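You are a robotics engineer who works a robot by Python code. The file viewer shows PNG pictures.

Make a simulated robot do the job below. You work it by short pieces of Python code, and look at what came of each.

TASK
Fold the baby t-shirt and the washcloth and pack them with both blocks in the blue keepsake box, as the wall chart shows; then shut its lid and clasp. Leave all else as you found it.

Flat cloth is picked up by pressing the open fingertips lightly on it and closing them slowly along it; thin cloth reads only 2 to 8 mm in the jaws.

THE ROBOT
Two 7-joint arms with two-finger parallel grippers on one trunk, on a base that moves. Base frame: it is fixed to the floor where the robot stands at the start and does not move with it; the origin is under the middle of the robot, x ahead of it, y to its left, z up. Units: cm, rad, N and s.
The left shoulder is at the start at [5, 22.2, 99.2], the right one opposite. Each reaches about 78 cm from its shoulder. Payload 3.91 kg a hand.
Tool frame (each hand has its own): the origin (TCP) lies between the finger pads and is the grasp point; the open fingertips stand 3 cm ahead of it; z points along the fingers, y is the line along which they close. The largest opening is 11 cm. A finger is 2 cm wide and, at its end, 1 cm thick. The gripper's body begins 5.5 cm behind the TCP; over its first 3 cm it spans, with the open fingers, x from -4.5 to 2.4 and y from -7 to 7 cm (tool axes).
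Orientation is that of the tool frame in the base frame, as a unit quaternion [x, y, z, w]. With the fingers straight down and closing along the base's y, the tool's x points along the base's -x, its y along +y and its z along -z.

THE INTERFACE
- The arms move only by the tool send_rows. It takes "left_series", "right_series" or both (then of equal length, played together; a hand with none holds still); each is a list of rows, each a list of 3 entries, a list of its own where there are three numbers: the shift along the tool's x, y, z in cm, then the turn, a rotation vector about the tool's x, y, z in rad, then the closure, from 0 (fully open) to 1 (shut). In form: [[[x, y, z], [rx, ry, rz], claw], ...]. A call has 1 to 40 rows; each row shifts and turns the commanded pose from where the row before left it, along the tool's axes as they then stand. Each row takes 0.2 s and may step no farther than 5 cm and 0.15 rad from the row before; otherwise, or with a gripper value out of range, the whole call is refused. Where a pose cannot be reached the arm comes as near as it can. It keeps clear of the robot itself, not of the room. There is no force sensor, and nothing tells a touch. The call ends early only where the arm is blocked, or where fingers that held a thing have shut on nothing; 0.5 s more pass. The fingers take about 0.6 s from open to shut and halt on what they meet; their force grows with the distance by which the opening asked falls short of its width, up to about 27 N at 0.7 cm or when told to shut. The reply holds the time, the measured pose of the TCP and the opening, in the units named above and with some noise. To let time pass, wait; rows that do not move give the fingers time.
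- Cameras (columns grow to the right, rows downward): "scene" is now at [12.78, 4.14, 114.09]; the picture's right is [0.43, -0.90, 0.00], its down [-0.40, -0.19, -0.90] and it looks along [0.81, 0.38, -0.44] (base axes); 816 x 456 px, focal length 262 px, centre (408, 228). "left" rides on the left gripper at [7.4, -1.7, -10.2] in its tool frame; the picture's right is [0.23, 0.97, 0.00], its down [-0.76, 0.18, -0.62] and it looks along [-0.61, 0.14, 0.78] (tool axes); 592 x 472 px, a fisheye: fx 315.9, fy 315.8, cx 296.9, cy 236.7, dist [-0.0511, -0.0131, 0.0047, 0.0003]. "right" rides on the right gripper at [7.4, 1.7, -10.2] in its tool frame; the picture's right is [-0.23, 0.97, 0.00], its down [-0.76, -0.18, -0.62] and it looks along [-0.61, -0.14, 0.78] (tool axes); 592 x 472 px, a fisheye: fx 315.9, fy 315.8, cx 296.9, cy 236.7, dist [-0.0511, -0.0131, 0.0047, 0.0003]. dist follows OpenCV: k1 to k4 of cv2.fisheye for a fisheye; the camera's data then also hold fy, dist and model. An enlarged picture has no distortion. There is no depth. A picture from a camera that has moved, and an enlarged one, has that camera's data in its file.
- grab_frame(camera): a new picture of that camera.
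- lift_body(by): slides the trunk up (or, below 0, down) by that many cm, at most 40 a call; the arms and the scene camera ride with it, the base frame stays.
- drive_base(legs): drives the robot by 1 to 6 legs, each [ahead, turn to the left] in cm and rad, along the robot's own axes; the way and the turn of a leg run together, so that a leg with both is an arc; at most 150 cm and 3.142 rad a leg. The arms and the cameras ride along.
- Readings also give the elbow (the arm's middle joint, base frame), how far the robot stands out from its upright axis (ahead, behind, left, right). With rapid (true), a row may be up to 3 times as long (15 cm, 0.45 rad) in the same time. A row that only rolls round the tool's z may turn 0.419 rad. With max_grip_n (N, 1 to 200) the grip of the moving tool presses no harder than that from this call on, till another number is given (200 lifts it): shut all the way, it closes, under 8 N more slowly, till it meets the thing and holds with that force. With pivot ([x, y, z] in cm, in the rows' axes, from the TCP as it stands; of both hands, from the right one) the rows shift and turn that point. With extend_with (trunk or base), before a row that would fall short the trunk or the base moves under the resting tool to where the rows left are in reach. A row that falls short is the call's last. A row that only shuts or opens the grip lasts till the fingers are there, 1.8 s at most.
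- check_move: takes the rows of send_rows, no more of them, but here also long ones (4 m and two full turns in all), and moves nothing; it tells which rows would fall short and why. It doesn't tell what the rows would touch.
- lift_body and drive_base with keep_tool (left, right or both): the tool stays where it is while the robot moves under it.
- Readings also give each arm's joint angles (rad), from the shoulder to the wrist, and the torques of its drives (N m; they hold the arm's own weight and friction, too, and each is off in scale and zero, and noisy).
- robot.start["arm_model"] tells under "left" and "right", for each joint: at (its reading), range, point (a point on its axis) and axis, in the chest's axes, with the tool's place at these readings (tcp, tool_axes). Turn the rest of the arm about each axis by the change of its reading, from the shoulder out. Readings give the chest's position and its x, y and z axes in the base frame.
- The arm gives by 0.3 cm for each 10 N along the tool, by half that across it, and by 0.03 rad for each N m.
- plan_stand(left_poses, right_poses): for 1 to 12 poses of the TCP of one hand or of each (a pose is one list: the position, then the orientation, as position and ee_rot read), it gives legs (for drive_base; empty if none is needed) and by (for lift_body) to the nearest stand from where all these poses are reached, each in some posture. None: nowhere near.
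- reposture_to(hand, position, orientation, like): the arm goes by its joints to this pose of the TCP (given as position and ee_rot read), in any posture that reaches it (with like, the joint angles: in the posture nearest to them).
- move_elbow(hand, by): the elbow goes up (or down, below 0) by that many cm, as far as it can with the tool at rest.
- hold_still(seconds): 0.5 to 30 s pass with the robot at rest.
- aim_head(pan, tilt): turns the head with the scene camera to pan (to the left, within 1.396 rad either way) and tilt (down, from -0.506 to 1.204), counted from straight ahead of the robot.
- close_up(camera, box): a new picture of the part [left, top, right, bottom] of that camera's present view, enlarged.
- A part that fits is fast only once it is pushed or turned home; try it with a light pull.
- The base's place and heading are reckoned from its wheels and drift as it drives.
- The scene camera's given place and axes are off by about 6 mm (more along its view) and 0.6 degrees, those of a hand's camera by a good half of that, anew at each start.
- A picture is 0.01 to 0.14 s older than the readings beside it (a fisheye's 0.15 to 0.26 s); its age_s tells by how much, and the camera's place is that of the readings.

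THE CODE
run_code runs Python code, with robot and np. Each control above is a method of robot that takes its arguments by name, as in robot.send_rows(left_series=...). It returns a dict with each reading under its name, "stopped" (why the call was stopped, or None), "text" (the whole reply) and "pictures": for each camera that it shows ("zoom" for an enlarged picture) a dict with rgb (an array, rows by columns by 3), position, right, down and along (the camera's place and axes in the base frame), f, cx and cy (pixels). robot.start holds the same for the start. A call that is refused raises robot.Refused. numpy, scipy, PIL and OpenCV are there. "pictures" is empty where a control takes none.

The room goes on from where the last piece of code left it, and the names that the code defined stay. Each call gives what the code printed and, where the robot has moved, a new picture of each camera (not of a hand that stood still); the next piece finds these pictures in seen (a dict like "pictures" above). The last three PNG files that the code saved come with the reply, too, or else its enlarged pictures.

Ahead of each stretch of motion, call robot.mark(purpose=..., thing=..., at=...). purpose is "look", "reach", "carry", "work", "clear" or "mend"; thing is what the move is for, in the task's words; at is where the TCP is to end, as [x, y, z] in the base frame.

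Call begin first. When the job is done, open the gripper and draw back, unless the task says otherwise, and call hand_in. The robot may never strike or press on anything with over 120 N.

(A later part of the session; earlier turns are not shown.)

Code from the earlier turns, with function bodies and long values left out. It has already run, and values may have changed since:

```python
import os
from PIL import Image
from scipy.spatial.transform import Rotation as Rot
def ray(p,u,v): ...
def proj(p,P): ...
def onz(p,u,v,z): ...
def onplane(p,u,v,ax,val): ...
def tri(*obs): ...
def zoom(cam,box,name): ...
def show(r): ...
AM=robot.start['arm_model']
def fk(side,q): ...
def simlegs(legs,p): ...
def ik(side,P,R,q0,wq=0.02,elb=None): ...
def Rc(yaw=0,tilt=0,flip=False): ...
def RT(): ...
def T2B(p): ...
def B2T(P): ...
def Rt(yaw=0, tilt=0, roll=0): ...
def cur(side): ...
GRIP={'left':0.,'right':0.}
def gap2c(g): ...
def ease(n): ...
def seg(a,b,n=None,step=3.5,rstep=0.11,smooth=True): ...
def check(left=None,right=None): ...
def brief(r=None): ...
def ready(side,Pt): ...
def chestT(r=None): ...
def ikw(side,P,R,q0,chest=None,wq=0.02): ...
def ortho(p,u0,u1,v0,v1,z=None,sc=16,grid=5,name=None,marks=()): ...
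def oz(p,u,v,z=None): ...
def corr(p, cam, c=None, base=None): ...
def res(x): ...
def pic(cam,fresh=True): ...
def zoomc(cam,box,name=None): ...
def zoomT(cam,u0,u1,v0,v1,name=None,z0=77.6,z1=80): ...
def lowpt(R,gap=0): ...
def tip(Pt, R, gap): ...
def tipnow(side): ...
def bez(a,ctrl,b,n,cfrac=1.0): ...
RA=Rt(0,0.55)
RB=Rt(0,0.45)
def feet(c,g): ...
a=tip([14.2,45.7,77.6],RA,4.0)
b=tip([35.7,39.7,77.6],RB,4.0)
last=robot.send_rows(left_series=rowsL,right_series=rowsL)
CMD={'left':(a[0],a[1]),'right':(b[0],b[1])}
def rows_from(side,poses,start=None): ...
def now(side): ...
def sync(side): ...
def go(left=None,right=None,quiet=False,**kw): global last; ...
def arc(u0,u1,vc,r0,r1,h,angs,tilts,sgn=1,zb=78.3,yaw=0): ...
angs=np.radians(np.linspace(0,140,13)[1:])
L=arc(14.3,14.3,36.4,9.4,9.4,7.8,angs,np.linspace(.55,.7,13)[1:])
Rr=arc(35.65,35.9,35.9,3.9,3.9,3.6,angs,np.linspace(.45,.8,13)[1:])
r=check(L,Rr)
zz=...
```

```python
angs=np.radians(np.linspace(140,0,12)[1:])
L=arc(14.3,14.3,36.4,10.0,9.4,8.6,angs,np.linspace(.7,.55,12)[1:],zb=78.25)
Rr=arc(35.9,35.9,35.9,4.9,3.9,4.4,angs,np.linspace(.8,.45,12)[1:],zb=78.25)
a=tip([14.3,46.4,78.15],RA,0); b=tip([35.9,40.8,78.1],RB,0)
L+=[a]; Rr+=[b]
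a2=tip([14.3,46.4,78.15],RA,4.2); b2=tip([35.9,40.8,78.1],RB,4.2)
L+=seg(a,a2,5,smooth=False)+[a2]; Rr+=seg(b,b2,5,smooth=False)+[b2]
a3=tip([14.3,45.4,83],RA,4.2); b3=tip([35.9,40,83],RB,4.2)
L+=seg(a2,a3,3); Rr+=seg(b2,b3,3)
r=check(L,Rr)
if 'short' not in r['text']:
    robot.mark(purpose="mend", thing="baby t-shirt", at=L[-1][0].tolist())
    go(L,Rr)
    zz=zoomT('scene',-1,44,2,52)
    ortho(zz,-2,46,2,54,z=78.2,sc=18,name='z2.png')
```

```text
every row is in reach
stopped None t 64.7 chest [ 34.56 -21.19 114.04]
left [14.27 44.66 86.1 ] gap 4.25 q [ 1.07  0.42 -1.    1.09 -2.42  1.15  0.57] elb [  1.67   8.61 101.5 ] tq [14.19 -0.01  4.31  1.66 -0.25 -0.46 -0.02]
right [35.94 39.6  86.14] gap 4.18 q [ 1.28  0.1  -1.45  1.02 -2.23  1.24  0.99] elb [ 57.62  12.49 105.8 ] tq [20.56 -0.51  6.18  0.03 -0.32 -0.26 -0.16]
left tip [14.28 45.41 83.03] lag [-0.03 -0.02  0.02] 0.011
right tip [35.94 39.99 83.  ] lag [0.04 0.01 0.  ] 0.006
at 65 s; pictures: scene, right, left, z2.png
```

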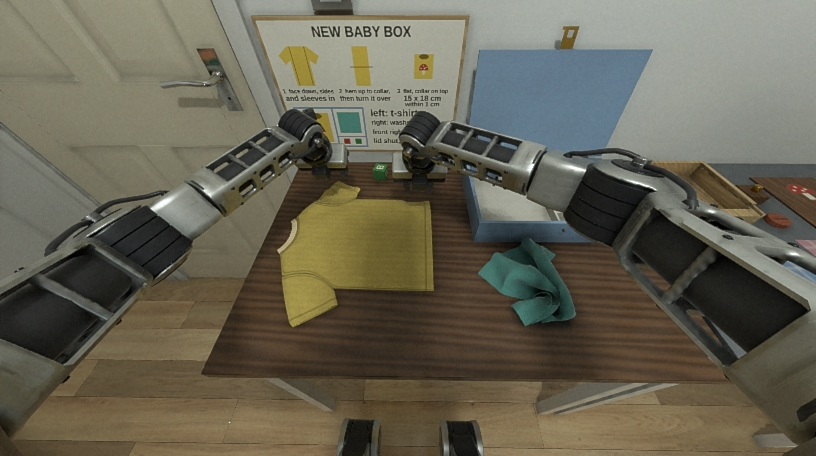

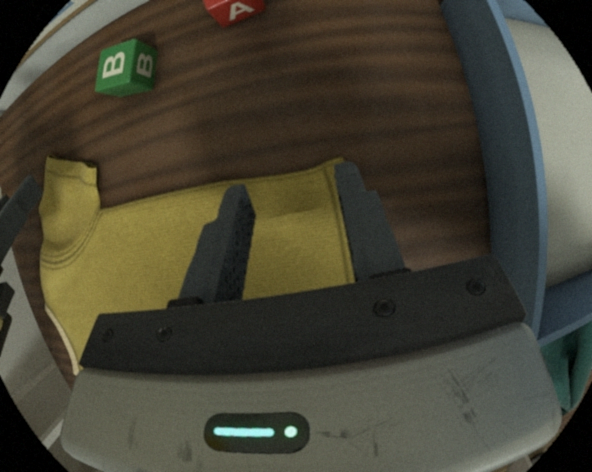

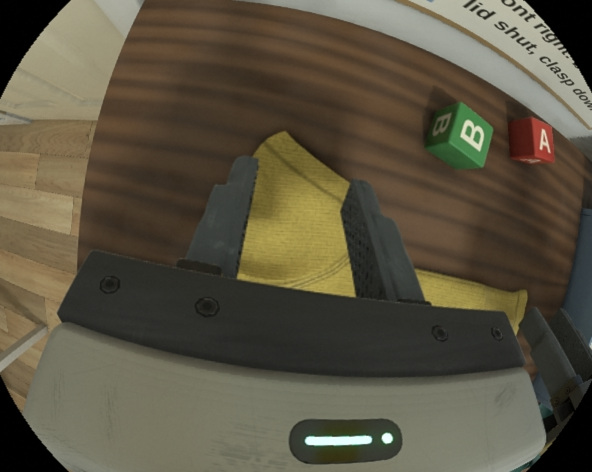

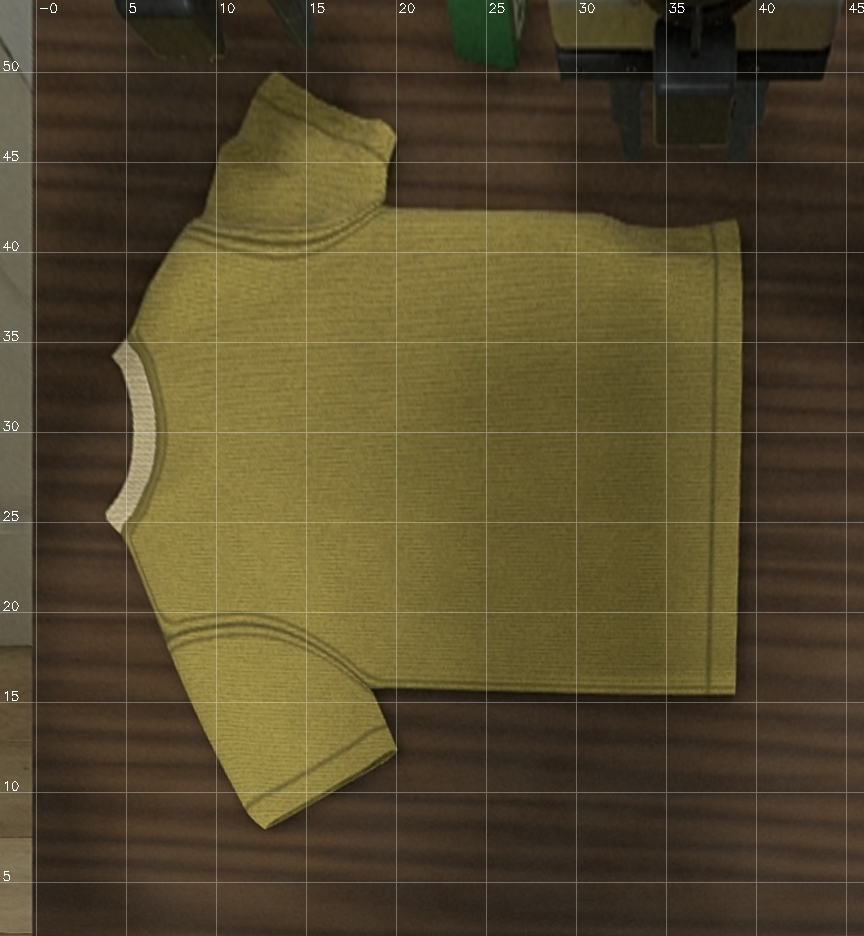

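```python
p=zoomT('scene',8,24,40,52,'z1.png'); p=zoomT('scene',8,24,5,18,'z2.png'); p=zoomc('right',[30,130,130,230],'z3.png')
cp,cR=chestT()
for zc in [114,119,106]:
    ch=(T2B([34.6,-21.2,zc]),cR); print('---',zc)
    for sd,P,t,ro in [('left',[14,10,81],0,-np.pi/2),('left',[14,0,81],0,-np.pi/2),('left',[14,24,81],-.7,-np.pi/2),('right',[37.5,17,81],0,-np.pi/2),('right',[37.5,7,81],0,-np.pi/2),('right',[37.5,17,81],-.7,-np.pi/2),
                      ('left',[14,38,81],0,-np.pi/2),('left',[14,14,81],.6,-np.pi/2),('right',[37.5,31,81],0,-np.pi/2),('right',[37.5,21,81],.7,-np.pi/2)]:
        print(sd,P,t,ikw(sd,T2B(P),Rt(0,t,ro),[1,.6,-1,1.6,-2.3,1.5,2.3 if sd=='left' else -.6],ch))
print(RT().T@Rt(0,0,-np.pi/2))
```

```text
--- 114
left [14, 10, 81] 0 (array([ 0.66,  0.96, -1.09,  2.21, -2.14,  1.61,  2.68]), 0.0, array([-11.09,  -4.28, 100.01]))
left [14, 0, 81] 0 (array([ 0.02,  0.88, -0.63,  2.49, -2.41,  1.83,  2.62]), 0.76, array([ -9.82, -14.35,  94.16]))
left [14, 24, 81] -0.7 (array([ 1.14,  0.34, -1.33,  0.78, -1.62,  1.99,  2.03]), 0.0, array([  4.14,  10.02, 102.52]))
right [37.5, 17, 81] 0 (array([ 0.85,  0.3 , -1.2 ,  1.74, -2.23,  1.77, -0.33]), 0.0, array([63.9 ,  6.18, 95.55]))
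right [37.5, 7, 81] 0 (array([ 0.72,  0.35, -1.28,  2.07, -2.31,  1.87, -0.08]), 0.0, array([65.23,  3.17, 92.9 ]))
right [37.5, 17, 81] -0.7 (array([ 0.97,  0.1 , -1.15,  1.05, -1.7 ,  1.99, -0.62]), 0.0, array([57.83,  8.86, 97.78]))
left [14, 38, 81] 0 (array([ 1.12,  0.28, -1.  ,  0.74, -2.18,  1.53,  1.92]), 0.0, array([  5.78,  10.43, 102.41]))
left [14, 14, 81] 0.6 (array([ 0.73,  1.08, -1.42,  2.35, -2.84,  1.3 ,  2.98]), 0.51, array([-12.93,  -5.5 , 102.41]))
right [37.5, 31, 81] 0 (array([ 1.05,  0.08, -1.12,  1.04, -2.22,  1.61, -0.75]), 0.0, array([57.47, 10.15, 99.94]))
right [37.5, 21, 81] 0.7 (array([ 1.04,  0.38, -1.69,  1.93, -2.84,  1.52,  0.1 ]), 0.0, array([66.09,  8.25, 99.56]))
--- 119
left [14, 10, 81] 0 (array([ 0.58,  0.93, -1.14,  2.11, -2.25,  1.5 ,  2.64]), 0.0, array([-10.4 ,  -5.07, 103.31]))
left [14, 0, 81] 0 (array([ 0.43,  1.08, -1.26,  2.4 , -2.45,  1.46,  2.86]), 0.0, array([-12.93,  -9.23, 104.84]))
left [14, 24, 81] -0.7 (array([ 1.01,  0.19, -0.99,  0.54, -2.05,  1.99,  1.85]), 0.0, array([  8.29,   9.28, 104.12]))
right [37.5, 17, 81] 0 (array([ 0.78,  0.3 , -1.24,  1.64, -2.31,  1.66, -0.39]), 0.0, array([63.65,  4.79, 98.89]))
right [37.5, 7, 81] 0 (array([ 0.64,  0.36, -1.32,  1.97, -2.42,  1.75, -0.15]), 0.0, array([65.58,  1.3 , 96.46]))
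right [37.5, 17, 81] -0.7 (array([ 0.86,  0.01, -1.04,  0.89, -1.93,  1.97, -0.77]), 0.0, array([ 55.44,   7.15, 100.43]))
left [14, 38, 81] 0 (array([ 1.09,  0.19, -1.  ,  0.54, -2.2 ,  1.39,  1.83]), 0.0, array([  8.22,  10.43, 106.34]))
left [14, 14, 81] 0.6 (array([ 0.73,  1.03, -1.49,  2.2 , -2.84,  1.19,  2.98]), 1.83, array([-12.13,  -4.88, 106.34]))
right [37.5, 31, 81] 0 (array([ 0.99,  0.04, -1.14,  0.91, -2.26,  1.5 , -0.81]), 0.0, array([ 56.21,   9.27, 103.41]))
right [37.5, 21, 81] 0.7 (array([ 1.13,  0.32, -1.92,  1.81, -2.84,  1.38,  0.29]), 0.0, array([ 64.41,   9.58, 105.97]))
--- 106
left [14, 10, 81] 0 (array([ 0.82,  0.98, -0.99,  2.32, -1.9 ,  1.78,  2.75]), 0.0, array([-11.51,  -2.43,  94.66]))
left [14, 0, 81] 0 (array([ 0.48,  0.92, -0.73,  2.49, -1.92,  1.99,  2.83]), 3.73, array([-10.43,  -6.17,  89.63]))
left [14, 24, 81] -0.7 (array([ 1.39,  0.45, -1.6 ,  0.98, -1.28,  1.99,  2.15]), 0.0, array([  1.19,  10.93, 100.93]))
right [37.5, 17, 81] 0 (array([ 0.99,  0.29, -1.12,  1.83, -2.07,  1.93, -0.25]), 0.0, array([63.56,  8.61, 90.8 ]))
right [37.5, 7, 81] 0 (array([ 0.92,  0.32, -1.22,  2.18, -2.04,  1.99,  0.08]), 0.0, array([64.27,  7.32, 89.17]))
right [37.5, 17, 81] -0.7 (array([ 1.17,  0.18, -1.28,  1.21, -1.4 ,  1.99, -0.46]), 0.0, array([60.16, 11.35, 94.95]))
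left [14, 38, 81] 0 (array([ 1.22,  0.33, -0.97,  0.89, -2.13,  1.7 ,  1.98]), 0.0, array([ 4.09, 11.03, 97.23]))
left [14, 14, 81] 0.6 (array([ 0.25,  0.86, -0.6 ,  2.49, -2.72,  1.66,  2.55]), 0.69, array([-9.36, -9.57, 86.69]))
right [37.5, 31, 81] 0 (array([ 1.16,  0.11, -1.07,  1.15, -2.14,  1.78, -0.69]), 0.0, array([58.27, 11.56, 95.06]))
right [37.5, 21, 81] 0.7 (array([ 0.91,  0.36, -1.32,  2.08, -2.84,  1.77, -0.18]), 0.0, array([65.53,  6.7 , 88.93]))
[[-1.  0.  0.]
 [ 0.  1.  0.]
 [ 0.  0. -1.]]
at 65 s; pictures: z1.png, z2.png, z3.png
```

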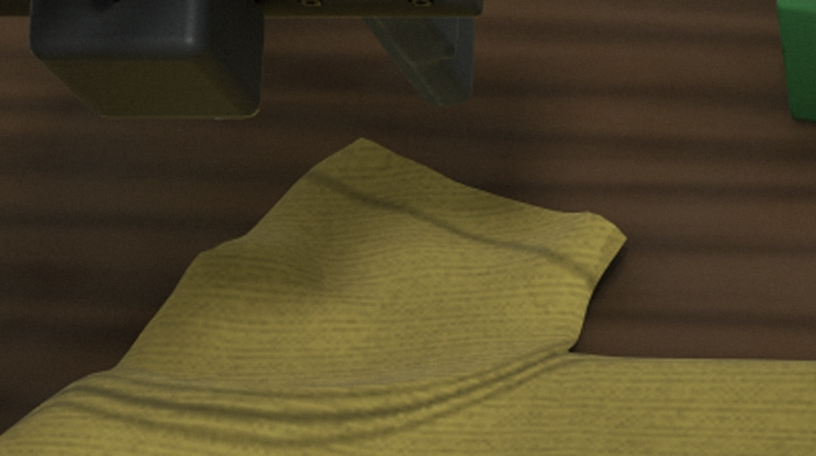

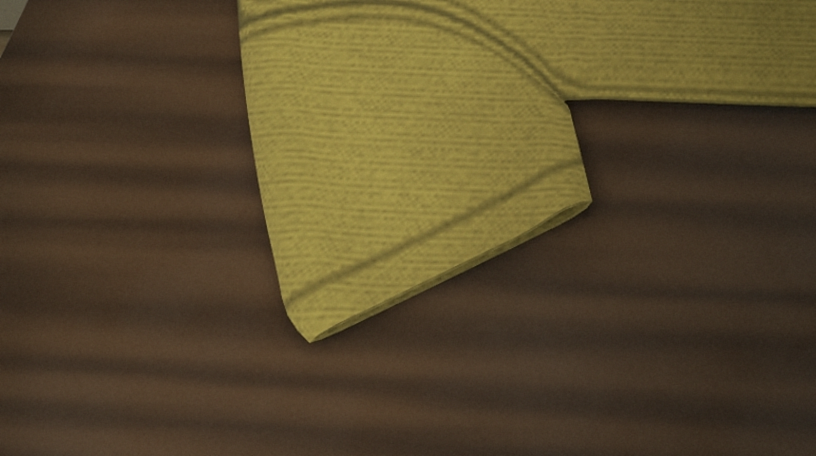

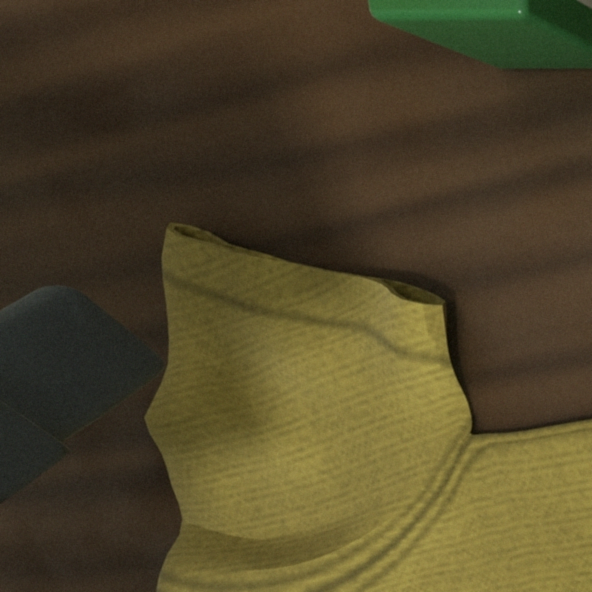

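```python
def swivel_ik(side,P,R,fam,chest,nsw=36):
    # closed-form-like scan: returns feasible joint sets over the elbow swivel
    cp,cR=chest; Pc=cR.T@(P-cp); Rc_=cR.T@R; W=Pc-19.0*Rc_[:,2]
    sg=1 if side=='left' else -1; S=np.array([5,22.22*sg,0.]); d=W-S; L=np.linalg.norm(d)
    l1=np.hypot(29.76,2); l2=np.hypot(28.8,2)
    if L>l1+l2-0.25 or L<5: return []
    q4=np.pi-np.arccos((l1*l1+l2*l2-L*L)/(2*l1*l2))-np.arctan(2/29.76)-np.arctan(2/28.8)
    lo,hi=np.array(AM[side]['range']).T
    if q4>hi[3]-.02 or q4<lo[3]+.1: return []
    _,_,pts0,_=fk(side,[0,0,0,q4,0,0,0]); w0=pts0[5]-S
    R0=Rot.align_vectors([d],[w0])[0]; out=[]; Rz0=fk(side,np.zeros(7))[1]
    for ph in np.linspace(-np.pi,np.pi,nsw,endpoint=False):
        Ru=Rot.from_rotvec(d/L*ph)*R0
        e=Ru.as_euler('YXZ'); q1,q2,q3=-e[0],sg*e[1],sg*e[2]
        Rw=((Ru*Rot.from_euler('y',-q4)).inv()*Rot.from_matrix(Rc_@Rz0.T)).as_euler('ZYZ')
        for a5,a6,a7 in [(Rw[0],Rw[1],Rw[2]),(Rw[0]+np.pi,-Rw[1],Rw[2]+np.pi)]:
            wr=lambda x:(x+np.pi)%(2*np.pi)-np.pi
            q=np.array([q1,q2,q3,q4,wr(sg*a5),-a6,wr(sg*a7)])
            if (q[5]>0)!=(fam=='A'): continue
            m=np.min(np.minimum(q-lo,hi-q))
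            el=B2T(cp+cR@(S+Ru.apply(pts0[3]-S)))
            if m>0.03 and q3<0.1 and (el[2]>86 or el[1]<-8): out.append((m,q,el))
    return out
ch=chestT()
o=swivel_ik('left',*cur('left'),'A',ch); print([x[1] for x in o][:3],last['left_joint angles'])
o=swivel_ik('right',*cur('right'),'A',ch); print([x[1] for x in o][:3],last['right_joint angles'])
def trange(side,Pt,yaw,fam,ch):
    ok=[t for t in np.arange(-1.2,1.41,.1) if swivel_ik(side,*tip(Pt,Rt(yaw,t),0)[:2],fam,ch,24)]
    return (round(min(ok),1),round(max(ok),1)) if ok else None
for vr,zc in [(-21.2,114),(-21.2,122),(-28,114)]:
    ch=(T2B([34.6,vr,zc]),cR); print('---',vr,zc)
    for sd,P,yaw in [('left',[13,9,78],0),('left',[13,9,78],-.5),('left',[13,0,82],0),('left',[13,21,84],0),('left',[13,39,78],0),('left',[13,17,84],0),('left',[13,17,84],-.5),('right',[37,16,78],0),('right',[37,16,82],0),('right',[37,32,78],0),('right',[37,23,82],0)]:
        print(sd,P,yaw,[ (f,tuple(float(x) for x in t) if t else None) for f in 'AB' for t in [trange(sd,P,yaw,f,ch)]])
```

```text
[array([ 0.99,  0.15, -0.48,  0.81, -2.79,  1.16,  0.25]), array([ 1.03,  0.21, -0.65,  0.81, -2.66,  1.13,  0.32]), array([ 1.07,  0.26, -0.82,  0.81, -2.53,  1.1 ,  0.39])] [1.066, 0.422, -1.005, 1.086, -2.417, 1.147, 0.567]
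[array([ 1.66, -0.19, -2.48,  0.75, -1.14,  0.75,  0.92]), array([ 1.62, -0.14, -2.33,  0.75, -1.33,  0.82,  0.95]), array([ 1.57, -0.1 , -2.17,  0.75, -1.5 ,  0.88,  0.96])] [1.283, 0.098, -1.445, 1.023, -2.234, 1.243, 0.991]
--- -21.2 114
left [13, 9, 78] 0 [('A', (-1.2, 1.4)), ('B', (-1.2, 1.4))]
left [13, 9, 78] -0.5 [('A', (-1.2, 1.4)), ('B', (-1.1, 1.4))]
left [13, 0, 82] 0 [('A', (-1.2, 1.4)), ('B', (-1.2, 1.4))]
left [13, 21, 84] 0 [('A', (-0.8, 1.4)), ('B', (-0.8, 1.4))]
left [13, 39, 78] 0 [('A', (0.0, 1.4)), ('B', (0.0, 1.4))]
left [13, 17, 84] 0 [('A', (-0.9, 1.4)), ('B', (-0.9, 1.4))]
left [13, 17, 84] -0.5 [('A', (-1.0, 1.4)), ('B', (-0.8, 1.4))]
right [37, 16, 78] 0 [('A', (-0.9, 1.4)), ('B', (-0.9, 1.4))]
right [37, 16, 82] 0 [('A', (-0.9, 1.4)), ('B', (-0.9, 1.4))]
right [37, 32, 78] 0 [('A', (-0.2, 1.4)), ('B', (-0.2, 1.4))]
right [37, 23, 82] 0 [('A', (-0.7, 1.4)), ('B', (-0.7, 1.4))]
--- -21.2 122
left [13, 9, 78] 0 [('A', (-1.1, 1.4)), ('B', (-1.1, 1.4))]
left [13, 9, 78] -0.5 [('A', (-1.2, 1.4)), ('B', (-1.0, 1.4))]
left [13, 0, 82] 0 [('A', (-1.2, 1.4)), ('B', (-1.2, 1.4))]
left [13, 21, 84] 0 [('A', (-0.8, 1.4)), ('B', (-0.8, 1.4))]
left [13, 39, 78] 0 [('A', (0.2, 1.4)), ('B', (0.2, 1.4))]
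left [13, 17, 84] 0 [('A', (-0.9, 1.4)), ('B', (-0.9, 1.4))]
left [13, 17, 84] -0.5 [('A', (-1.0, 1.4)), ('B', (-0.7, 1.4))]
right [37, 16, 78] 0 [('A', (-0.7, 1.4)), ('B', (-0.7, 1.4))]
right [37, 16, 82] 0 [('A', (-0.8, 1.4)), ('B', (-0.8, 1.4))]
right [37, 32, 78] 0 [('A', (-0.1, 1.4)), ('B', (-0.1, 1.4))]
right [37, 23, 82] 0 [('A', (-0.5, 1.4)), ('B', (-0.5, 1.4))]
--- -28 114
left [13, 9, 78] 0 [('A', (-1.0, 1.4)), ('B', (-1.0, 1.4))]
left [13, 9, 78] -0.5 [('A', (-1.0, 1.4)), ('B', (-0.8, 1.4))]
left [13, 0, 82] 0 [('A', (-1.2, 1.4)), ('B', (-1.2, 1.4))]
left [13, 21, 84] 0 [('A', (-0.6, 1.4)), ('B', (-0.6, 1.4))]
left [13, 39, 78] 0 [('A', (0.4, 1.4)), ('B', (0.4, 1.4))]
left [13, 17, 84] 0 [('A', (-0.7, 1.4)), ('B', (-0.7, 1.4))]
left [13, 17, 84] -0.5 [('A', (-0.8, 1.4)), ('B', (-0.8, 1.4))]
right [37, 16, 78] 0 [('A', (-0.6, 1.4)), ('B', (-0.6, 1.4))]
right [37, 16, 82] 0 [('A', (-0.7, 1.4)), ('B', (-0.7, 1.4))]
right [37, 32, 78] 0 [('A', (0.2, 1.4)), ('B', (0.2, 1.4))]
right [37, 23, 82] 0 [('A', (-0.3, 1.4)), ('B', (-0.3, 1.4))]
at 65 s; pictures: none, as the robot has not moved
```

```python
def swivel_ik(side,P,R,fam,chest,nsw=36,mmin=0.03):
    cp,cR=chest; Pc=cR.T@(P-cp); Rc_=cR.T@R; W=Pc-19.0*Rc_[:,2]
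    sg=1 if side=='left' else -1; S=np.array([5,22.22*sg,0.]); d=W-S; L=np.linalg.norm(d)
    l1=np.hypot(29.76,2); l2=np.hypot(28.8,2)
    if L>l1+l2-0.25 or L<5: return []
    q4=np.pi-np.arccos((l1*l1+l2*l2-L*L)/(2*l1*l2))+np.arctan(2/29.76)+np.arctan(2/28.8)
    lo,hi=np.array(AM[side]['range']).T
    if q4>hi[3]-.02: return []
    _,_,pts0,_=fk(side,[0,0,0,q4,0,0,0]); w0=pts0[5]-S
    R0=Rot.align_vectors([d],[w0])[0]; out=[]; Rz0=fk(side,np.zeros(7))[1]
    wr=lambda x:(x+np.pi)%(2*np.pi)-np.pi
    for ph in np.linspace(-np.pi,np.pi,nsw,endpoint=False):
        Ru=Rot.from_rotvec(d/L*ph)*R0
        e=Ru.as_euler('YXZ'); q1,q2,q3=-e[0],sg*e[1],sg*e[2]
        if q3>0.1 or q2<lo[1]: continue
        Rw=((Ru*Rot.from_euler('y',-q4)).inv()*Rot.from_matrix(Rc_@Rz0.T)).as_euler('ZYZ')
        for a5,a6,a7 in [(Rw[0],Rw[1],Rw[2]),(Rw[0]+np.pi,-Rw[1],Rw[2]+np.pi)]:
            q=np.array([q1,q2,q3,q4,wr(sg*a5),-a6,wr(sg*a7)])
            if (q[5]>0)!=(fam=='A') or (fam=='A' and q[4]>0.5): continue
            m=np.min(np.minimum(q-lo,hi-q))
            el=B2T(cp+cR@(S+Ru.apply(pts0[3]-S)))
            if m>mmin and (el[2]>87 or el[1]<-8): out.append((m,q,el))
    return out
ch=chestT()
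o=swivel_ik('left',*cur('left'),'A',ch); print(min(o,key=lambda x:abs(x[1][2]+1))[1],last['left_joint angles'])
for vr,zc in [(-21.2,114),(-21.2,122),(-28,114)]:
    ch=(T2B([34.6,vr,zc]),cR); print('---',vr,zc)
    for sd,P,yaw in [('left',[13,9,78],0),('left',[13,9,78],-.5),('left',[13,0,82],0),('left',[13,21,84],0),('left',[13,39,78],0),('left',[13,17,84],0),('left',[13,17,84],-.5),('right',[37,16,78],0),('right',[37,16,82],0),('right',[37,32,78],0),('right',[37,23,82],0)]:
        print(sd,P,yaw,[ (f,tuple(float(x) for x in t) if t else None) for f in 'AB' for t in [trange(sd,P,yaw,f,ch)]])
```

```text
[ 1.05  0.41 -0.97  1.09 -2.44  1.16  0.56] [1.066, 0.422, -1.005, 1.086, -2.417, 1.147, 0.567]
--- -21.2 114
left [13, 9, 78] 0 [('A', (-1.2, 1.3)), ('B', (-1.2, 1.4))]
left [13, 9, 78] -0.5 [('A', (-1.2, 1.4)), ('B', (-1.2, 1.4))]
left [13, 0, 82] 0 [('A', (-1.2, -0.3)), ('B', (-1.2, 1.4))]
left [13, 21, 84] 0 [('A', (-0.9, 0.7)), ('B', (-0.9, 1.4))]
left [13, 39, 78] 0 [('A', (-0.1, 0.8)), ('B', (-0.1, 1.4))]
left [13, 17, 84] 0 [('A', (-1.0, 1.4)), ('B', (-1.0, 1.4))]
left [13, 17, 84] -0.5 [('A', (-1.1, 1.4)), ('B', (-1.0, 1.4))]
right [37, 16, 78] 0 [('A', (-0.9, 1.0)), ('B', (-0.9, 1.4))]
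right [37, 16, 82] 0 [('A', (-1.0, 1.1)), ('B', (-1.0, 1.4))]
right [37, 32, 78] 0 [('A', (-0.2, 1.0)), ('B', (-0.2, 1.4))]
right [37, 23, 82] 0 [('A', (-0.7, 1.1)), ('B', (-0.7, 1.4))]
--- -21.2 122
left [13, 9, 78] 0 [('A', (-1.2, 1.2)), ('B', (-1.2, 1.4))]
left [13, 9, 78] -0.5 [('A', (-1.2, 1.4)), ('B', (-1.1, 1.4))]
left [13, 0, 82] 0 [('A', (-1.2, 1.4)), ('B', (-1.2, 1.4))]
left [13, 21, 84] 0 [('A', (-0.8, 0.6)), ('B', (-0.8, 1.4))]
left [13, 39, 78] 0 [('A', (0.1, 0.7)), ('B', (0.1, 1.4))]
left [13, 17, 84] 0 [('A', (-1.0, 1.4)), ('B', (-1.0, 1.4))]
left [13, 17, 84] -0.5 [('A', (-1.0, 1.4)), ('B', (-0.9, 1.4))]
right [37, 16, 78] 0 [('A', (-0.8, 0.8)), ('B', (-0.8, 1.4))]
right [37, 16, 82] 0 [('A', (-0.8, 0.9)), ('B', (-0.8, 1.4))]
right [37, 32, 78] 0 [('A', (-0.1, 0.9)), ('B', (-0.1, 1.4))]
right [37, 23, 82] 0 [('A', (-0.5, 0.9)), ('B', (-0.5, 1.4))]
--- -28 114
left [13, 9, 78] 0 [('A', (-1.0, 0.5)), ('B', (-1.0, 1.4))]
left [13, 9, 78] -0.5 [('A', (-1.1, 1.4)), ('B', (-0.9, 1.4))]
left [13, 0, 82] 0 [('A', (-1.2, 1.4)), ('B', (-1.2, 1.4))]
left [13, 21, 84] 0 [('A', (-0.6, 0.8)), ('B', (-0.6, 1.4))]
left [13, 39, 78] 0 [('A', (0.3, 0.9)), ('B', (0.3, 1.4))]
left [13, 17, 84] 0 [('A', (-0.8, 0.7)), ('B', (-0.8, 1.4))]
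left [13, 17, 84] -0.5 [('A', (-0.9, 1.4)), ('B', (-0.6, 1.4))]
right [37, 16, 78] 0 [('A', (-0.6, 1.0)), ('B', (-0.6, 1.4))]
right [37, 16, 82] 0 [('A', (-0.7, 1.1)), ('B', (-0.7, 1.4))]
right [37, 32, 78] 0 [('A', (0.2, 1.0)), ('B', (0.2, 1.4))]
right [37, 23, 82] 0 [('A', (-0.4, 1.1)), ('B', (-0.4, 1.4))]
at 65 s; pictures: none, as the robot has not moved
```

```python
ch=chestT(); cp,cR=ch
BODY=np.array([[x,y,3.] for x in(-1,1) for y in(-3,3)]+[[x,y,z] for x in(-2.4,2.4) for y in(-7,7) for z in(-5.5,-10)]+[[-4.5,y,z] for y in(-2,2) for z in(-5.5,-10)]+[[x,y,z] for x in(5,10) for y in(-4,4) for z in(-8,-13)])
def jpath(side,q0,q1,n=11):
    cp,cR=chestT()
    for t in np.linspace(0,1,n):
        q=np.array(q0)*(1-t)+np.array(q1)*t; p,R,pts,_=fk(side,q)
        B=B2T(cp+(p+BODY@R.T)@cR.T)
        print(round(t,1),'tcp',B2T(cp+cR@p),'min',B.min(0),'max',B.max(0),'wrist',B2T(cp+cR@pts[5]),'elb',B2T(cp+cR@pts[3]))
hl=tip([13.8,11,87],Rt(-0.1,0.9),3.6); hr=tip([36.3,15.5,87],Rt(0,0.9),3.6)
for sd,h,g in [('left',hl,tip([13.8,10.3,78.1],Rt(-0.1,1.0),3.6)),('right',hr,tip([36.3,16,78.1],Rt(0,1.0),3.6))]:
    for pose in (h,g):
        print(sd)
        for m,q,el in swivel_ik(sd,pose[0],pose[1],'B',ch,24): print('  ',round(m,2),q,el)
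```

```text
left
left
   0.06 [-0.81  0.    0.01  2.41  0.18 -0.61  2.94] [ 12.35 -36.43  92.09]
   0.1 [-0.8   0.24 -0.09  2.41 -0.1  -0.6  -2.9 ] [  5.46 -35.66  92.47]
   0.11 [-0.76  0.48 -0.21  2.41 -0.36 -0.65 -2.49] [ -0.97 -33.25  93.46]
   0.11 [-0.68  0.71 -0.36  2.41 -0.53 -0.76 -2.14] [ -6.51 -29.35  95.  ]
   0.11 [-0.52  0.93 -0.57  2.41 -0.64 -0.9  -1.86] [-10.77 -24.24  96.96]
   0.11 [-0.21  1.1  -0.95  2.41 -0.68 -1.05 -1.62] [-13.48 -18.26  99.23]
   0.11 [ 0.34  1.18 -1.56  2.41 -0.69 -1.21 -1.41] [-14.43 -11.83 101.64]
   0.11 [ 0.91  1.11 -2.17  2.41 -0.66 -1.36 -1.21] [-13.58  -5.37 104.04]
right
   0.18 [ 2.   -0.23 -2.35  2.27  0.8  -1.43 -0.4 ] [ 48.69  10.47 124.83]
   0.24 [ 1.83 -0.07 -2.26  2.27  0.7  -1.59 -0.58] [ 53.13  12.78 120.37]
   0.24 [ 1.64  0.07 -2.14  2.27  0.58 -1.74 -0.77] [ 57.07  13.67 115.02]
   0.15 [ 1.43  0.18 -1.99  2.27  0.43 -1.86 -0.99] [ 60.25  13.08 109.14]
   0.07 [ 1.21  0.26 -1.83  2.27  0.25 -1.94 -1.23] [ 62.44  11.04 103.14]
   0.04 [ 0.97  0.3  -1.64  2.27  0.05 -1.97 -1.48] [63.5   7.7  97.43]
   0.05 [ 0.72  0.29 -1.45  2.27 -0.15 -1.96 -1.74] [63.36  3.28 92.38]
   0.11 [ 0.49  0.24 -1.27  2.27 -0.35 -1.9  -1.99] [62.02 -1.91 88.36]
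   0.24 [ 0.06  0.04 -0.97  2.27 -0.65 -1.67 -2.42] [ 56.2  -13.18  84.37]
   0.24 [-0.12 -0.11 -0.86  2.27 -0.76 -1.51 -2.61] [ 52.11 -18.49  84.68]
   0.13 [-0.3  -0.27 -0.77  2.27 -0.83 -1.34 -2.78] [ 47.6  -23.09  86.53]
right
   0.03 [ 1.59 -0.25 -2.53  2.04  0.51 -1.64 -0.39] [ 48.11  12.38 112.93]
   0.15 [ 1.45 -0.08 -2.41  2.04  0.36 -1.73 -0.59] [ 52.95  13.02 109.05]
   0.21 [ 1.29  0.07 -2.27  2.04  0.18 -1.79 -0.82] [ 57.32  12.17 104.68]
   0.19 [ 1.11  0.2  -2.11  2.04 -0.   -1.81 -1.05] [ 60.93   9.91 100.11]
   0.22 [ 0.91  0.29 -1.91  2.04 -0.19 -1.79 -1.28] [63.52  6.37 95.67]
   0.28 [ 0.68  0.34 -1.7   2.04 -0.36 -1.73 -1.5 ] [64.91  1.81 91.65]
   0.37 [ 0.45  0.35 -1.48  2.04 -0.52 -1.63 -1.71] [65.03 -3.47 88.33]
   0.47 [ 0.22  0.3  -1.26  2.04 -0.65 -1.51 -1.89] [63.85 -9.11 85.93]
   0.47 [ 0.02  0.22 -1.06  2.04 -0.76 -1.36 -2.07] [ 61.45 -14.72  84.62]
   0.47 [-0.17  0.09 -0.89  2.04 -0.84 -1.2  -2.23] [ 58.01 -19.92  84.48]
   0.34 [-0.33 -0.06 -0.75  2.04 -0.9  -1.03 -2.4 ] [ 53.75 -24.36  85.53]
   0.17 [-0.47 -0.23 -0.62  2.04 -0.93 -0.85 -2.57] [ 48.96 -27.73  87.69]
at 65 s; pictures: none, as the robot has not moved
```

```python
def RU(phi): return Rot.from_rotvec(RT()[:,0]*phi).as_matrix()
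def RV(phi): return Rot.from_rotvec(RT()[:,1]*phi).as_matrix()
def at(Pt,R,gap=0,pt=(0,0,2.6)): return (T2B(Pt)-R@np.array(pt,float),R,gap2c(gap))
def clear(pose):
    P,R,c=pose; g=(1-c)*11
    B=np.vstack([[[x,y,3.] for x in(-1,1) for y in(-g/2-1,g/2+1)],BODY[4:]])
    z=B2T(P+B@R.T)[:,2]; return round(z[:4].min(),1),round(z[4:].min(),1)
RL0=Rt(-0.45,1.0); RR0=Rt(0.1,1.0)
for zc in (114,120):
    ch=(T2B([34.6,-21.2,zc]),cR); print('---',zc)
    for sd,R0,path in [('left',RL0,[([13.4,10.1,86],.15),([13.4,10.1,79],0),([15,4,81],.3),([17.4,-1.5,83],.6),([17.4,3,86],.9),([17.4,10,88],1.2),([17.4,19,84],1.7)]),
                       ('right',RR0,[([36.3,16,86],.15),([36.3,16,79],0),([38,10,80],.2),([40.3,4,80.5],.5),([40.3,6,82],.9),([40.3,9.5,83],1.3),([40.3,13.5,81.5],1.8)])]:
        for P,ph in path:
            pose=at(P,RU(-ph)@R0); o=swivel_ik(sd,pose[0],pose[1],'B',ch,36)
            if o:
                b=max(o,key=lambda x:x[0]-.02*abs(x[2][2]-100)); print(sd,P,ph,clear(pose),len(o),'elb z %.0f..%.0f'%(min(x[2][2] for x in o),max(x[2][2] for x in o)),b[1],b[2])
            else: print(sd,P,ph,'none')
```

```text
--- 114
left [13.4, 10.1, 86] 0.15 none
left [13.4, 10.1, 79] 0 (np.float64(77.9), np.float64(79.6)) 7 elb z 95..108 [-0.79  0.96 -0.16  2.35 -0.17 -0.38 -2.36] [-11.83 -27.21 100.44]
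left [15, 4, 81] 0.3 none
left [17.4, -1.5, 83] 0.6 none
left [17.4, 3, 86] 0.9 none
left [17.4, 10, 88] 1.2 (np.float64(87.1), np.float64(92.1)) 8 elb z 96..123 [ 0.79  1.02 -0.89  2.13  1.65 -1.57 -2.38] [-12.28  -3.5  103.07]
left [17.4, 19, 84] 1.7 (np.float64(82.7), np.float64(83.6)) 6 elb z 102..113 [ 1.28  0.62 -1.6   1.15  2.14 -1.72 -2.74] [ -3.3    8.05 106.7 ]
right [36.3, 16, 86] 0.15 (np.float64(85.0), np.float64(87.9)) 18 elb z 84..127 [ 1.12  0.36 -1.78  2.28  0.18 -1.79 -1.37] [ 65.37   9.35 101.12]
right [36.3, 16, 79] 0 (np.float64(77.9), np.float64(79.6)) 18 elb z 85..112 [ 1.12  0.25 -2.13  2.08 -0.07 -1.73 -1.1 ] [ 62.6    9.74 100.38]
right [38, 10, 80] 0.2 (np.float64(79.0), np.float64(82.4)) 18 elb z 85..115 [ 1.05  0.34 -2.03  2.3   0.05 -1.81 -1.17] [64.95  8.26 98.92]
right [40.3, 4, 80.5] 0.5 (np.float64(79.6), np.float64(85.3)) 18 elb z 85..122 [ 1.01  0.44 -1.91  2.48  0.33 -1.8  -1.2 ] [67.77  6.95 98.64]
right [40.3, 6, 82] 0.9 (np.float64(81.4), np.float64(89.2)) 11 elb z 91..128 [ 0.91  0.54 -1.41  2.32  0.92 -1.72 -1.55] [70.47  5.06 98.09]
right [40.3, 9.5, 83] 1.3 (np.float64(82.2), np.float64(89.3)) 10 elb z 94..125 [ 1.36  0.53 -1.69  1.92  1.63 -1.39 -1.81] [ 70.     9.95 108.11]
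right [40.3, 13.5, 81.5] 1.8 (np.float64(80.4), np.float64(81.3)) 8 elb z 100..115 [ 1.44  0.25 -2.    1.2   2.31 -1.56 -2.37] [ 62.23  12.82 109.41]
--- 120
left [13.4, 10.1, 86] 0.15 (np.float64(84.9), np.float64(87.7)) 6 elb z 104..117 [-0.76  0.82  0.    2.43  0.46 -0.63 -2.92] [ -9.32 -28.82 103.85]
left [13.4, 10.1, 79] 0 (np.float64(77.9), np.float64(79.6)) 9 elb z 98..111 [-0.75  0.34  0.06  2.14  0.91 -0.48  2.4 ] [  2.42 -33.98  98.18]
left [15, 4, 81] 0.3 (np.float64(79.9), np.float64(83.8)) 8 elb z 102..115 [-0.87  0.8  -0.11  2.4   0.33 -0.62 -2.85] [ -8.7  -31.03 104.92]
left [17.4, -1.5, 83] 0.6 none
left [17.4, 3, 86] 0.9 (np.float64(85.1), np.float64(90.8)) 10 elb z 93..121 [-0.23  0.84 -0.24  2.47  0.97 -1.54 -2.6 ] [ -9.39 -18.96  99.78]
left [17.4, 10, 88] 1.2 (np.float64(87.1), np.float64(92.1)) 9 elb z 97..125 [ 0.65  0.99 -0.92  2.05  1.51 -1.49 -2.47] [-11.68  -4.68 106.67]
left [17.4, 19, 84] 1.7 (np.float64(82.7), np.float64(83.6)) 6 elb z 104..113 [ 0.99  0.51 -1.19  0.99  1.78 -1.84 -2.8 ] [ -0.57   6.55 105.77]
right [36.3, 16, 86] 0.15 (np.float64(85.0), np.float64(87.9)) 18 elb z 90..122 [ 0.79  0.41 -1.68  2.14 -0.1  -1.66 -1.54] [ 66.72   3.79 100.16]
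right [36.3, 16, 79] 0 (np.float64(77.9), np.float64(79.6)) 17 elb z 91..110 [ 0.41  0.4  -1.53  1.89 -0.58 -1.4  -1.61] [66.64 -4.86 94.2 ]
right [38, 10, 80] 0.2 (np.float64(79.0), np.float64(82.4)) 17 elb z 91..112 [ 0.75  0.43 -1.91  2.12 -0.21 -1.65 -1.35] [67.34  2.33 99.09]
right [40.3, 4, 80.5] 0.5 (np.float64(79.6), np.float64(85.3)) 16 elb z 92..116 [ 0.66  0.54 -1.77  2.32  0.05 -1.68 -1.44] [70.3  -0.04 98.84]
right [40.3, 6, 82] 0.9 (np.float64(81.4), np.float64(89.2)) 14 elb z 91..125 [ 0.75  0.56 -1.44  2.21  0.73 -1.62 -1.65] [ 70.83   2.05 100.98]
right [40.3, 9.5, 83] 1.3 (np.float64(82.2), np.float64(89.3)) 10 elb z 98..126 [ 1.22  0.5  -1.71  1.83  1.5  -1.34 -1.86] [ 69.34   9.14 110.37]
right [40.3, 13.5, 81.5] 1.8 (np.float64(80.4), np.float64(81.3)) 9 elb z 102..116 [ 1.3   0.18 -2.    1.03  2.24 -1.54 -2.46] [ 60.3   12.16 111.3 ]
at 65 s; pictures: none, as the robot has not moved
```

```python
RL0=Rt(-0.45,0.75); RR0=Rt(0.1,1.0)
zc=122; ch=(T2B([34.6,-21.2,zc]),cR)
for sd,R0,path in [('left',RL0,[([13.4,10.1,86],.15),([13.4,10.1,79],0),([15,4,81],.4),([17.4,-1.,82.5],.75),([17.4,3,86],.9),([17.4,10,88],1.2),([17.4,19,84],1.55)]),
                   ('right',RR0,[([36.3,16,86],.15),([36.3,16,79],0),([40.3,13.5,81.5],1.75)])]:
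    for P,ph in path:
        pose=at(P,RU(-ph)@R0); o=swivel_ik(sd,pose[0],pose[1],'B',ch,36)
        if o:
            b=min(o,key=lambda x:abs(x[2][2]-107)+.3*abs(x[2][1])); print(sd,P,ph,clear(pose),len(o),'elb z %.0f..%.0f'%(min(x[2][2] for x in o),max(x[2][2] for x in o)),b[1],b[2])
        else: print(sd,P,ph,'none')
def jpath(side,q0,q1,ch,n=9):
    cp,cR=ch
    for t in np.linspace(0,1,n):
        q=np.array(q0)*(1-t)+np.array(q1)*t; p,R,pts,_=fk(side,q)
        B=B2T(cp+(p+BODY@R.T)@cR.T)
        print(round(t,1),'tcp',B2T(cp+cR@p),'min',B.min(0),'max',B.max(0),'wrist',B2T(cp+cR@pts[5]))
HOV={}
for sd,R0,P in [('left',RL0,[13.4,10.1,86]),('right',RR0,[36.3,16,86])]:
    pose=at(P,RU(-.15)@R0); o=swivel_ik(sd,pose[0],pose[1],'B',ch,72); b=min(o,key=lambda x:abs(x[2][2]-107)+.3*abs(x[2][1]))
    HOV[sd]=(pose,b[1]); print(sd,b); jpath(sd,last[sd+'_joint angles'],b[1],ch)
```

```text
left [13.4, 10.1, 86] 0.15 (np.float64(85.0), np.float64(89.9)) 7 elb z 97..118 [-0.46  0.99 -0.22  2.41  0.51 -0.94 -2.73] [-12.32 -21.94 106.27]
left [13.4, 10.1, 79] 0 (np.float64(78.0), np.float64(81.9)) 10 elb z 97..115 [-0.34  1.07 -0.64  2.18 -0.07 -0.58 -2.29] [-13.1  -19.98 106.93]
left [15, 4, 81] 0.4 (np.float64(80.1), np.float64(86.3)) 8 elb z 96..118 [-0.3   1.11 -0.57  2.37  0.53 -0.96 -2.53] [-13.74 -18.92 107.83]
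left [17.4, -1.0, 82.5] 0.75 (np.float64(81.8), np.float64(88.0)) 9 elb z 97..118 [-0.04  1.07 -0.74  2.4   0.88 -1.27 -2.47] [-13.15 -15.39 106.58]
left [17.4, 3, 86] 0.9 (np.float64(85.2), np.float64(91.0)) 9 elb z 98..125 [ 0.33  1.03 -0.83  2.27  1.24 -1.44 -2.47] [-12.46  -9.69 106.83]
left [17.4, 10, 88] 1.2 (np.float64(86.9), np.float64(91.1)) 9 elb z 101..127 [ 0.75  0.84 -1.04  1.8   1.62 -1.66 -2.57] [ -8.73  -1.12 107.32]
left [17.4, 19, 84] 1.55 none
right [36.3, 16, 86] 0.15 (np.float64(85.0), np.float64(87.9)) 18 elb z 92..122 [ 1.06  0.33 -1.98  2.09  0.03 -1.63 -1.24] [ 64.78   8.48 107.19]
right [36.3, 16, 79] 0 (np.float64(77.9), np.float64(79.6)) 17 elb z 93..110 [ 1.04  0.17 -2.28  1.82 -0.13 -1.6  -0.94] [ 60.22   8.67 105.82]
right [40.3, 13.5, 81.5] 1.75 (np.float64(80.4), np.float64(82.0)) 10 elb z 102..118 [ 1.02  0.23 -1.49  1.03  1.74 -1.71 -2.36] [ 61.5    9.06 106.76]
left (np.float64(0.10366750502837574), array([-0.42,  1.07, -0.29,  2.41,  0.48, -0.9 , -2.63]), array([-13.48, -20.59, 107.76]))
0.0 tcp [14.37 44.64 94.06] min [ 7.32 35.52 90.98] max [ 21.36  48.88 110.41] wrist [ 14.3   34.57 110.17]
0.1 tcp [20.98 40.41 91.64] min [10.01 30.84 88.  ] max [ 25.11  45.65 108.51] wrist [ 12.6   30.84 105.76]
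0.2 tcp [24.26 36.51 93.41] min [12.07 25.63 90.04] max [ 28.57  40.77 109.05] wrist [ 10.84  26.56 102.47]
0.4 tcp [23.65 33.67 96.57] min [10.17 21.82 92.83] max [ 27.96  37.94 109.69] wrist [  9.2   21.92 100.31]
0.5 tcp [20.21 31.51 98.58] min [ 6.39 19.12 93.85] max [ 24.56  35.84 109.79] wrist [ 7.81 17.13 99.24]
0.6 tcp [15.88 29.03 98.06] min [ 3.7  16.73 93.48] max [ 20.08  33.17 109.56] wrist [ 6.83 12.36 99.16]
0.8 tcp [12.6  25.03 95.12] min [ 2.41 13.31 91.81] max [ 17.7   28.87 108.78] wrist [ 6.36  7.75 99.96]
0.9 tcp [11.54 18.46 91.1 ] min [ 2.04  7.52 88.24] max [ 16.87  22.12 106.99] wrist [  6.42   3.4  101.49]
1.0 tcp [12.63  8.81 88.12] min [ 2.6  -0.99 84.91] max [ 18.07  14.08 104.74] wrist [  6.99  -0.65 103.61]
right (np.float64(0.3803086030910543), array([ 1.06,  0.33, -1.98,  2.09,  0.03, -1.63, -1.24]), array([ 64.78,   8.48, 107.19]))
0.0 tcp [36.02 39.6  94.1 ] min [29.02 31.24 90.96] max [ 43.03  45.2  110.14] wrist [ 36.03  31.43 111.25]
0.1 tcp [26.61 34.7  93.3 ] min [22.37 26.48 89.45] max [ 37.63  42.16 109.98] wrist [ 34.92  28.35 109.16]
0.2 tcp [19.73 28.96 95.39] min [15.41 20.65 91.41] max [ 32.11  37.26 111.42] wrist [ 34.17  24.89 107.05]
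0.4 tcp [16.19 24.61 98.87] min [12.22 16.22 94.61] max [ 29.1   32.84 112.72] wrist [ 33.81  21.11 105.04]
0.5 tcp [ 15.82  22.71 101.49] min [11.99 13.29 95.59] max [ 30.61  29.65 112.79] wrist [ 33.87  17.06 103.25]
0.6 tcp [ 18.04  22.54 101.31] min [13.96 11.65 94.92] max [ 34.09  26.87 111.67] wrist [ 34.36  12.82 101.78]
0.8 tcp [22.38 22.14 97.81] min [18.09 10.52 92.37] max [ 37.6   26.17 109.9 ] wrist [ 35.25   8.47 100.74]
0.9 tcp [28.63 19.52 92.39] min [24.19  8.52 89.05] max [ 40.09  23.18 107.49] wrist [ 36.52   4.11 100.21]
1.0 tcp [36.53 14.06 87.72] min [29.89  3.43 84.95] max [ 44.46  17.26 103.87] wrist [ 38.12  -0.14 100.25]
at 65 s; pictures: none, as the robot has not moved
```

```python
def repost(side,pose,like):
    global last
    last=robot.reposture_to(hand=side,position=pose[0].tolist(),orientation=Rot.from_matrix(pose[1]).as_quat().tolist(),like=[float(x) for x in like])
    sync(side); brief()
def pickq(side,pose,fam='B',ez=105,ch=None):
    o=swivel_ik(side,pose[0],pose[1],fam,ch or chestT(),72)
    return min(o,key=lambda x:abs(x[2][2]-ez)+.3*abs(x[2][1])) if o else None
robot.mark(purpose="reach", thing="baby t-shirt", at=HOV['right'][0][0].tolist())
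last=robot.lift_body(by=5.5); sync('left'); sync('right')
hr=at([36.3,16,85],RU(-.1)@RR0); hl=at([13.4,10.3,85],RU(-.15)@RL0)
qr=pickq('right',hr); ql=pickq('left',hl,ez=108); print(qr,ql)
try:
    repost('right',hr,qr[1])
    robot.mark(purpose="reach", thing="baby t-shirt", at=hl[0].tolist())
    repost('left',hl,ql[1])
except robot.Refused as e: print('refused',e)
```

```text
(np.float64(0.3290480567216336), array([ 1.06,  0.33, -1.98,  2.12, -0.01, -1.68, -1.24]), array([ 64.64,   8.58, 104.87])) (np.float64(0.0697927228413282), array([-0.28,  1.23, -0.45,  2.44,  0.46, -0.86, -2.45]), array([-15.45, -17.51, 108.84]))
stopped None t 70.2 chest [ 34.57 -21.2  119.53]
left [14.22 44.72 91.61] gap 4.25 q [ 1.07  0.42 -1.01  1.08 -2.41  1.14  0.57] elb [  1.56   8.69 107.1 ] tq [13.86  0.84  4.36  1.8  -0.33 -0.36 -0.02]
right [36.53 14.01 86.62] gap 4.18 q [ 1.05  0.34 -1.97  2.12 -0.01 -1.68 -1.25] elb [ 64.8    8.44 104.6 ] tq [12.28 -0.98  6.    1.91 -0.61 -0.35 -0.2 ]
stopped None t 74.5 chest [ 34.57 -21.2  119.49]
left [12.65  9.05 87.06] gap 4.25 q [-0.24  1.26 -0.5   2.44  0.45 -0.84 -2.41] elb [-15.66 -16.98 109.3 ] tq [ 2.63  6.65  3.19  2.65 -0.21  0.42  0.09]
right [36.51 14.   86.6 ] gap 4.18 q [ 1.05  0.34 -1.97  2.12 -0.02 -1.68 -1.25] elb [ 64.8    8.44 104.5 ] tq [12.34 -0.41  6.05  2.22 -0.64 -0.43 -0.18]
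at 74 s; pictures: scene, right, left
```

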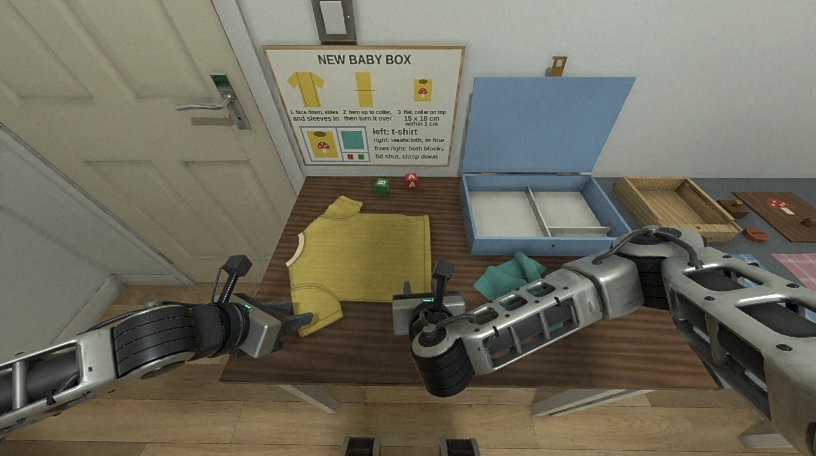

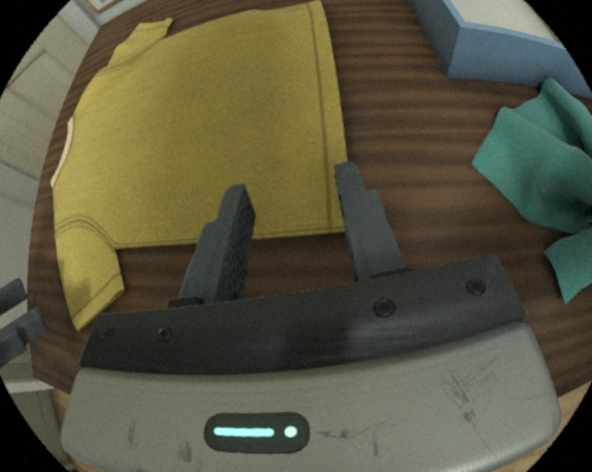

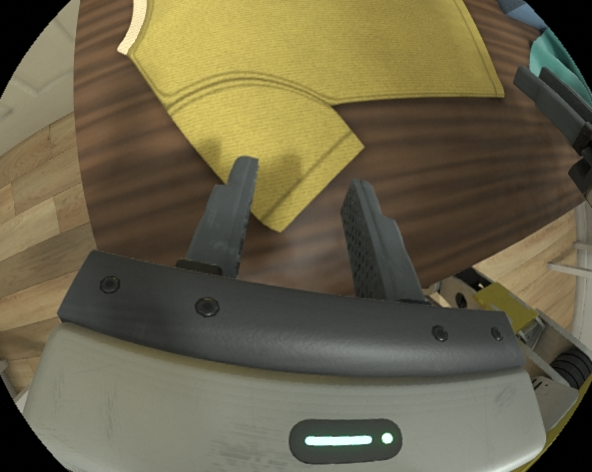

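```python
pl=pic('left'); pr=pic('right')
F=oz(pl,281,233,78.2); print(F,oz(pl,503,96,78.2),oz(pr,345,233,78.2),oz(pr,77,331,78.2),oz(pr,117,249,78.2),oz(pl,333,104,78.2))
hd=np.array([.435,.9,0]); cl=np.array([.9,-.435,0])
cL=F+2.3*hd-.8*cl; cL[2]=77.75
RR0=Rt(0.0,1.0); cRr=np.array([36.4,16.3,77.75])
gl=tip(cL,RL0,3.4); gr=tip(cRr,RR0,3.6)
ortho(pl,6,24,4,20,z=78.2,sc=40,grid=2,name='z1.png',marks=[cL+s*cl*d for s in(-1,1) for d in(1.7,2.7)])
ortho(pr,28,46,10,24,z=78.2,sc=40,grid=2,name='z2.png',marks=feet(cRr,3.6))
def spline(keys,R0,rot,n,gap=0,pt=(0,0,2.6)):
    from scipy.interpolate import PchipInterpolator
    K=np.array(keys,float); s=np.r_[0,np.cumsum(np.linalg.norm(np.diff(K*[1,1,1,12],axis=0),axis=1))]
    f=PchipInterpolator(s/s[-1],K); return [at(k[:3],rot(k[3])@R0,gap,pt) for k in f(ease(n))]
def ptnow(side,pt=(0,0,2.6),pose=None):
    P,R=(pose or CMD[side])[:2]; return B2T(P+R@np.array(pt,float))
pL=ptnow('left',pose=gl); pR=ptnow('right',pose=gr); print(pL,pR)
L=seg(now('left'),gl,4)+spline([[*pL,0],[pL[0]+1,pL[1]-3,80.5,-.25],[pL[0]+4,pL[1]-11,82.5,-.7]],RL0,RU,10)+spline([[pL[0]+4,pL[1]-11,82.5,-.7],[pL[0]+4,4,87,-.9],[pL[0]+4,11,88,-1.15],[pL[0]+4,19,84,-1.5]],RL0,RU,14)
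Rr=seg(now('right'),gr,4)+spline([[*pR,0],[pR[0]+1,pR[1]-3,79.6,-.1],[pR[0]+4,pR[1]-11.5,80.2,-.4]],RR0,RU,10)+spline([[pR[0]+4,pR[1]-11.5,80.2,-.4],[pR[0]+4,6.5,82,-.9],[pR[0]+4,10,83,-1.35],[pR[0]+4,13.5,81.5,-1.8]],RR0,RU,14)
r=check(L,Rr)
```

```text
[12.95  8.01 78.2 ] [38.77 15.83 78.2 ] [38.36 15.56 78.2 ] [12.7  8.2 78.2] [19.   16.01 78.2 ] [18.87 15.98 78.2 ]
[13.43 10.84 78.72] [36.4  16.5  78.81]
every row is in reach
at 74 s; pictures: scene, z1.png, z2.png
```

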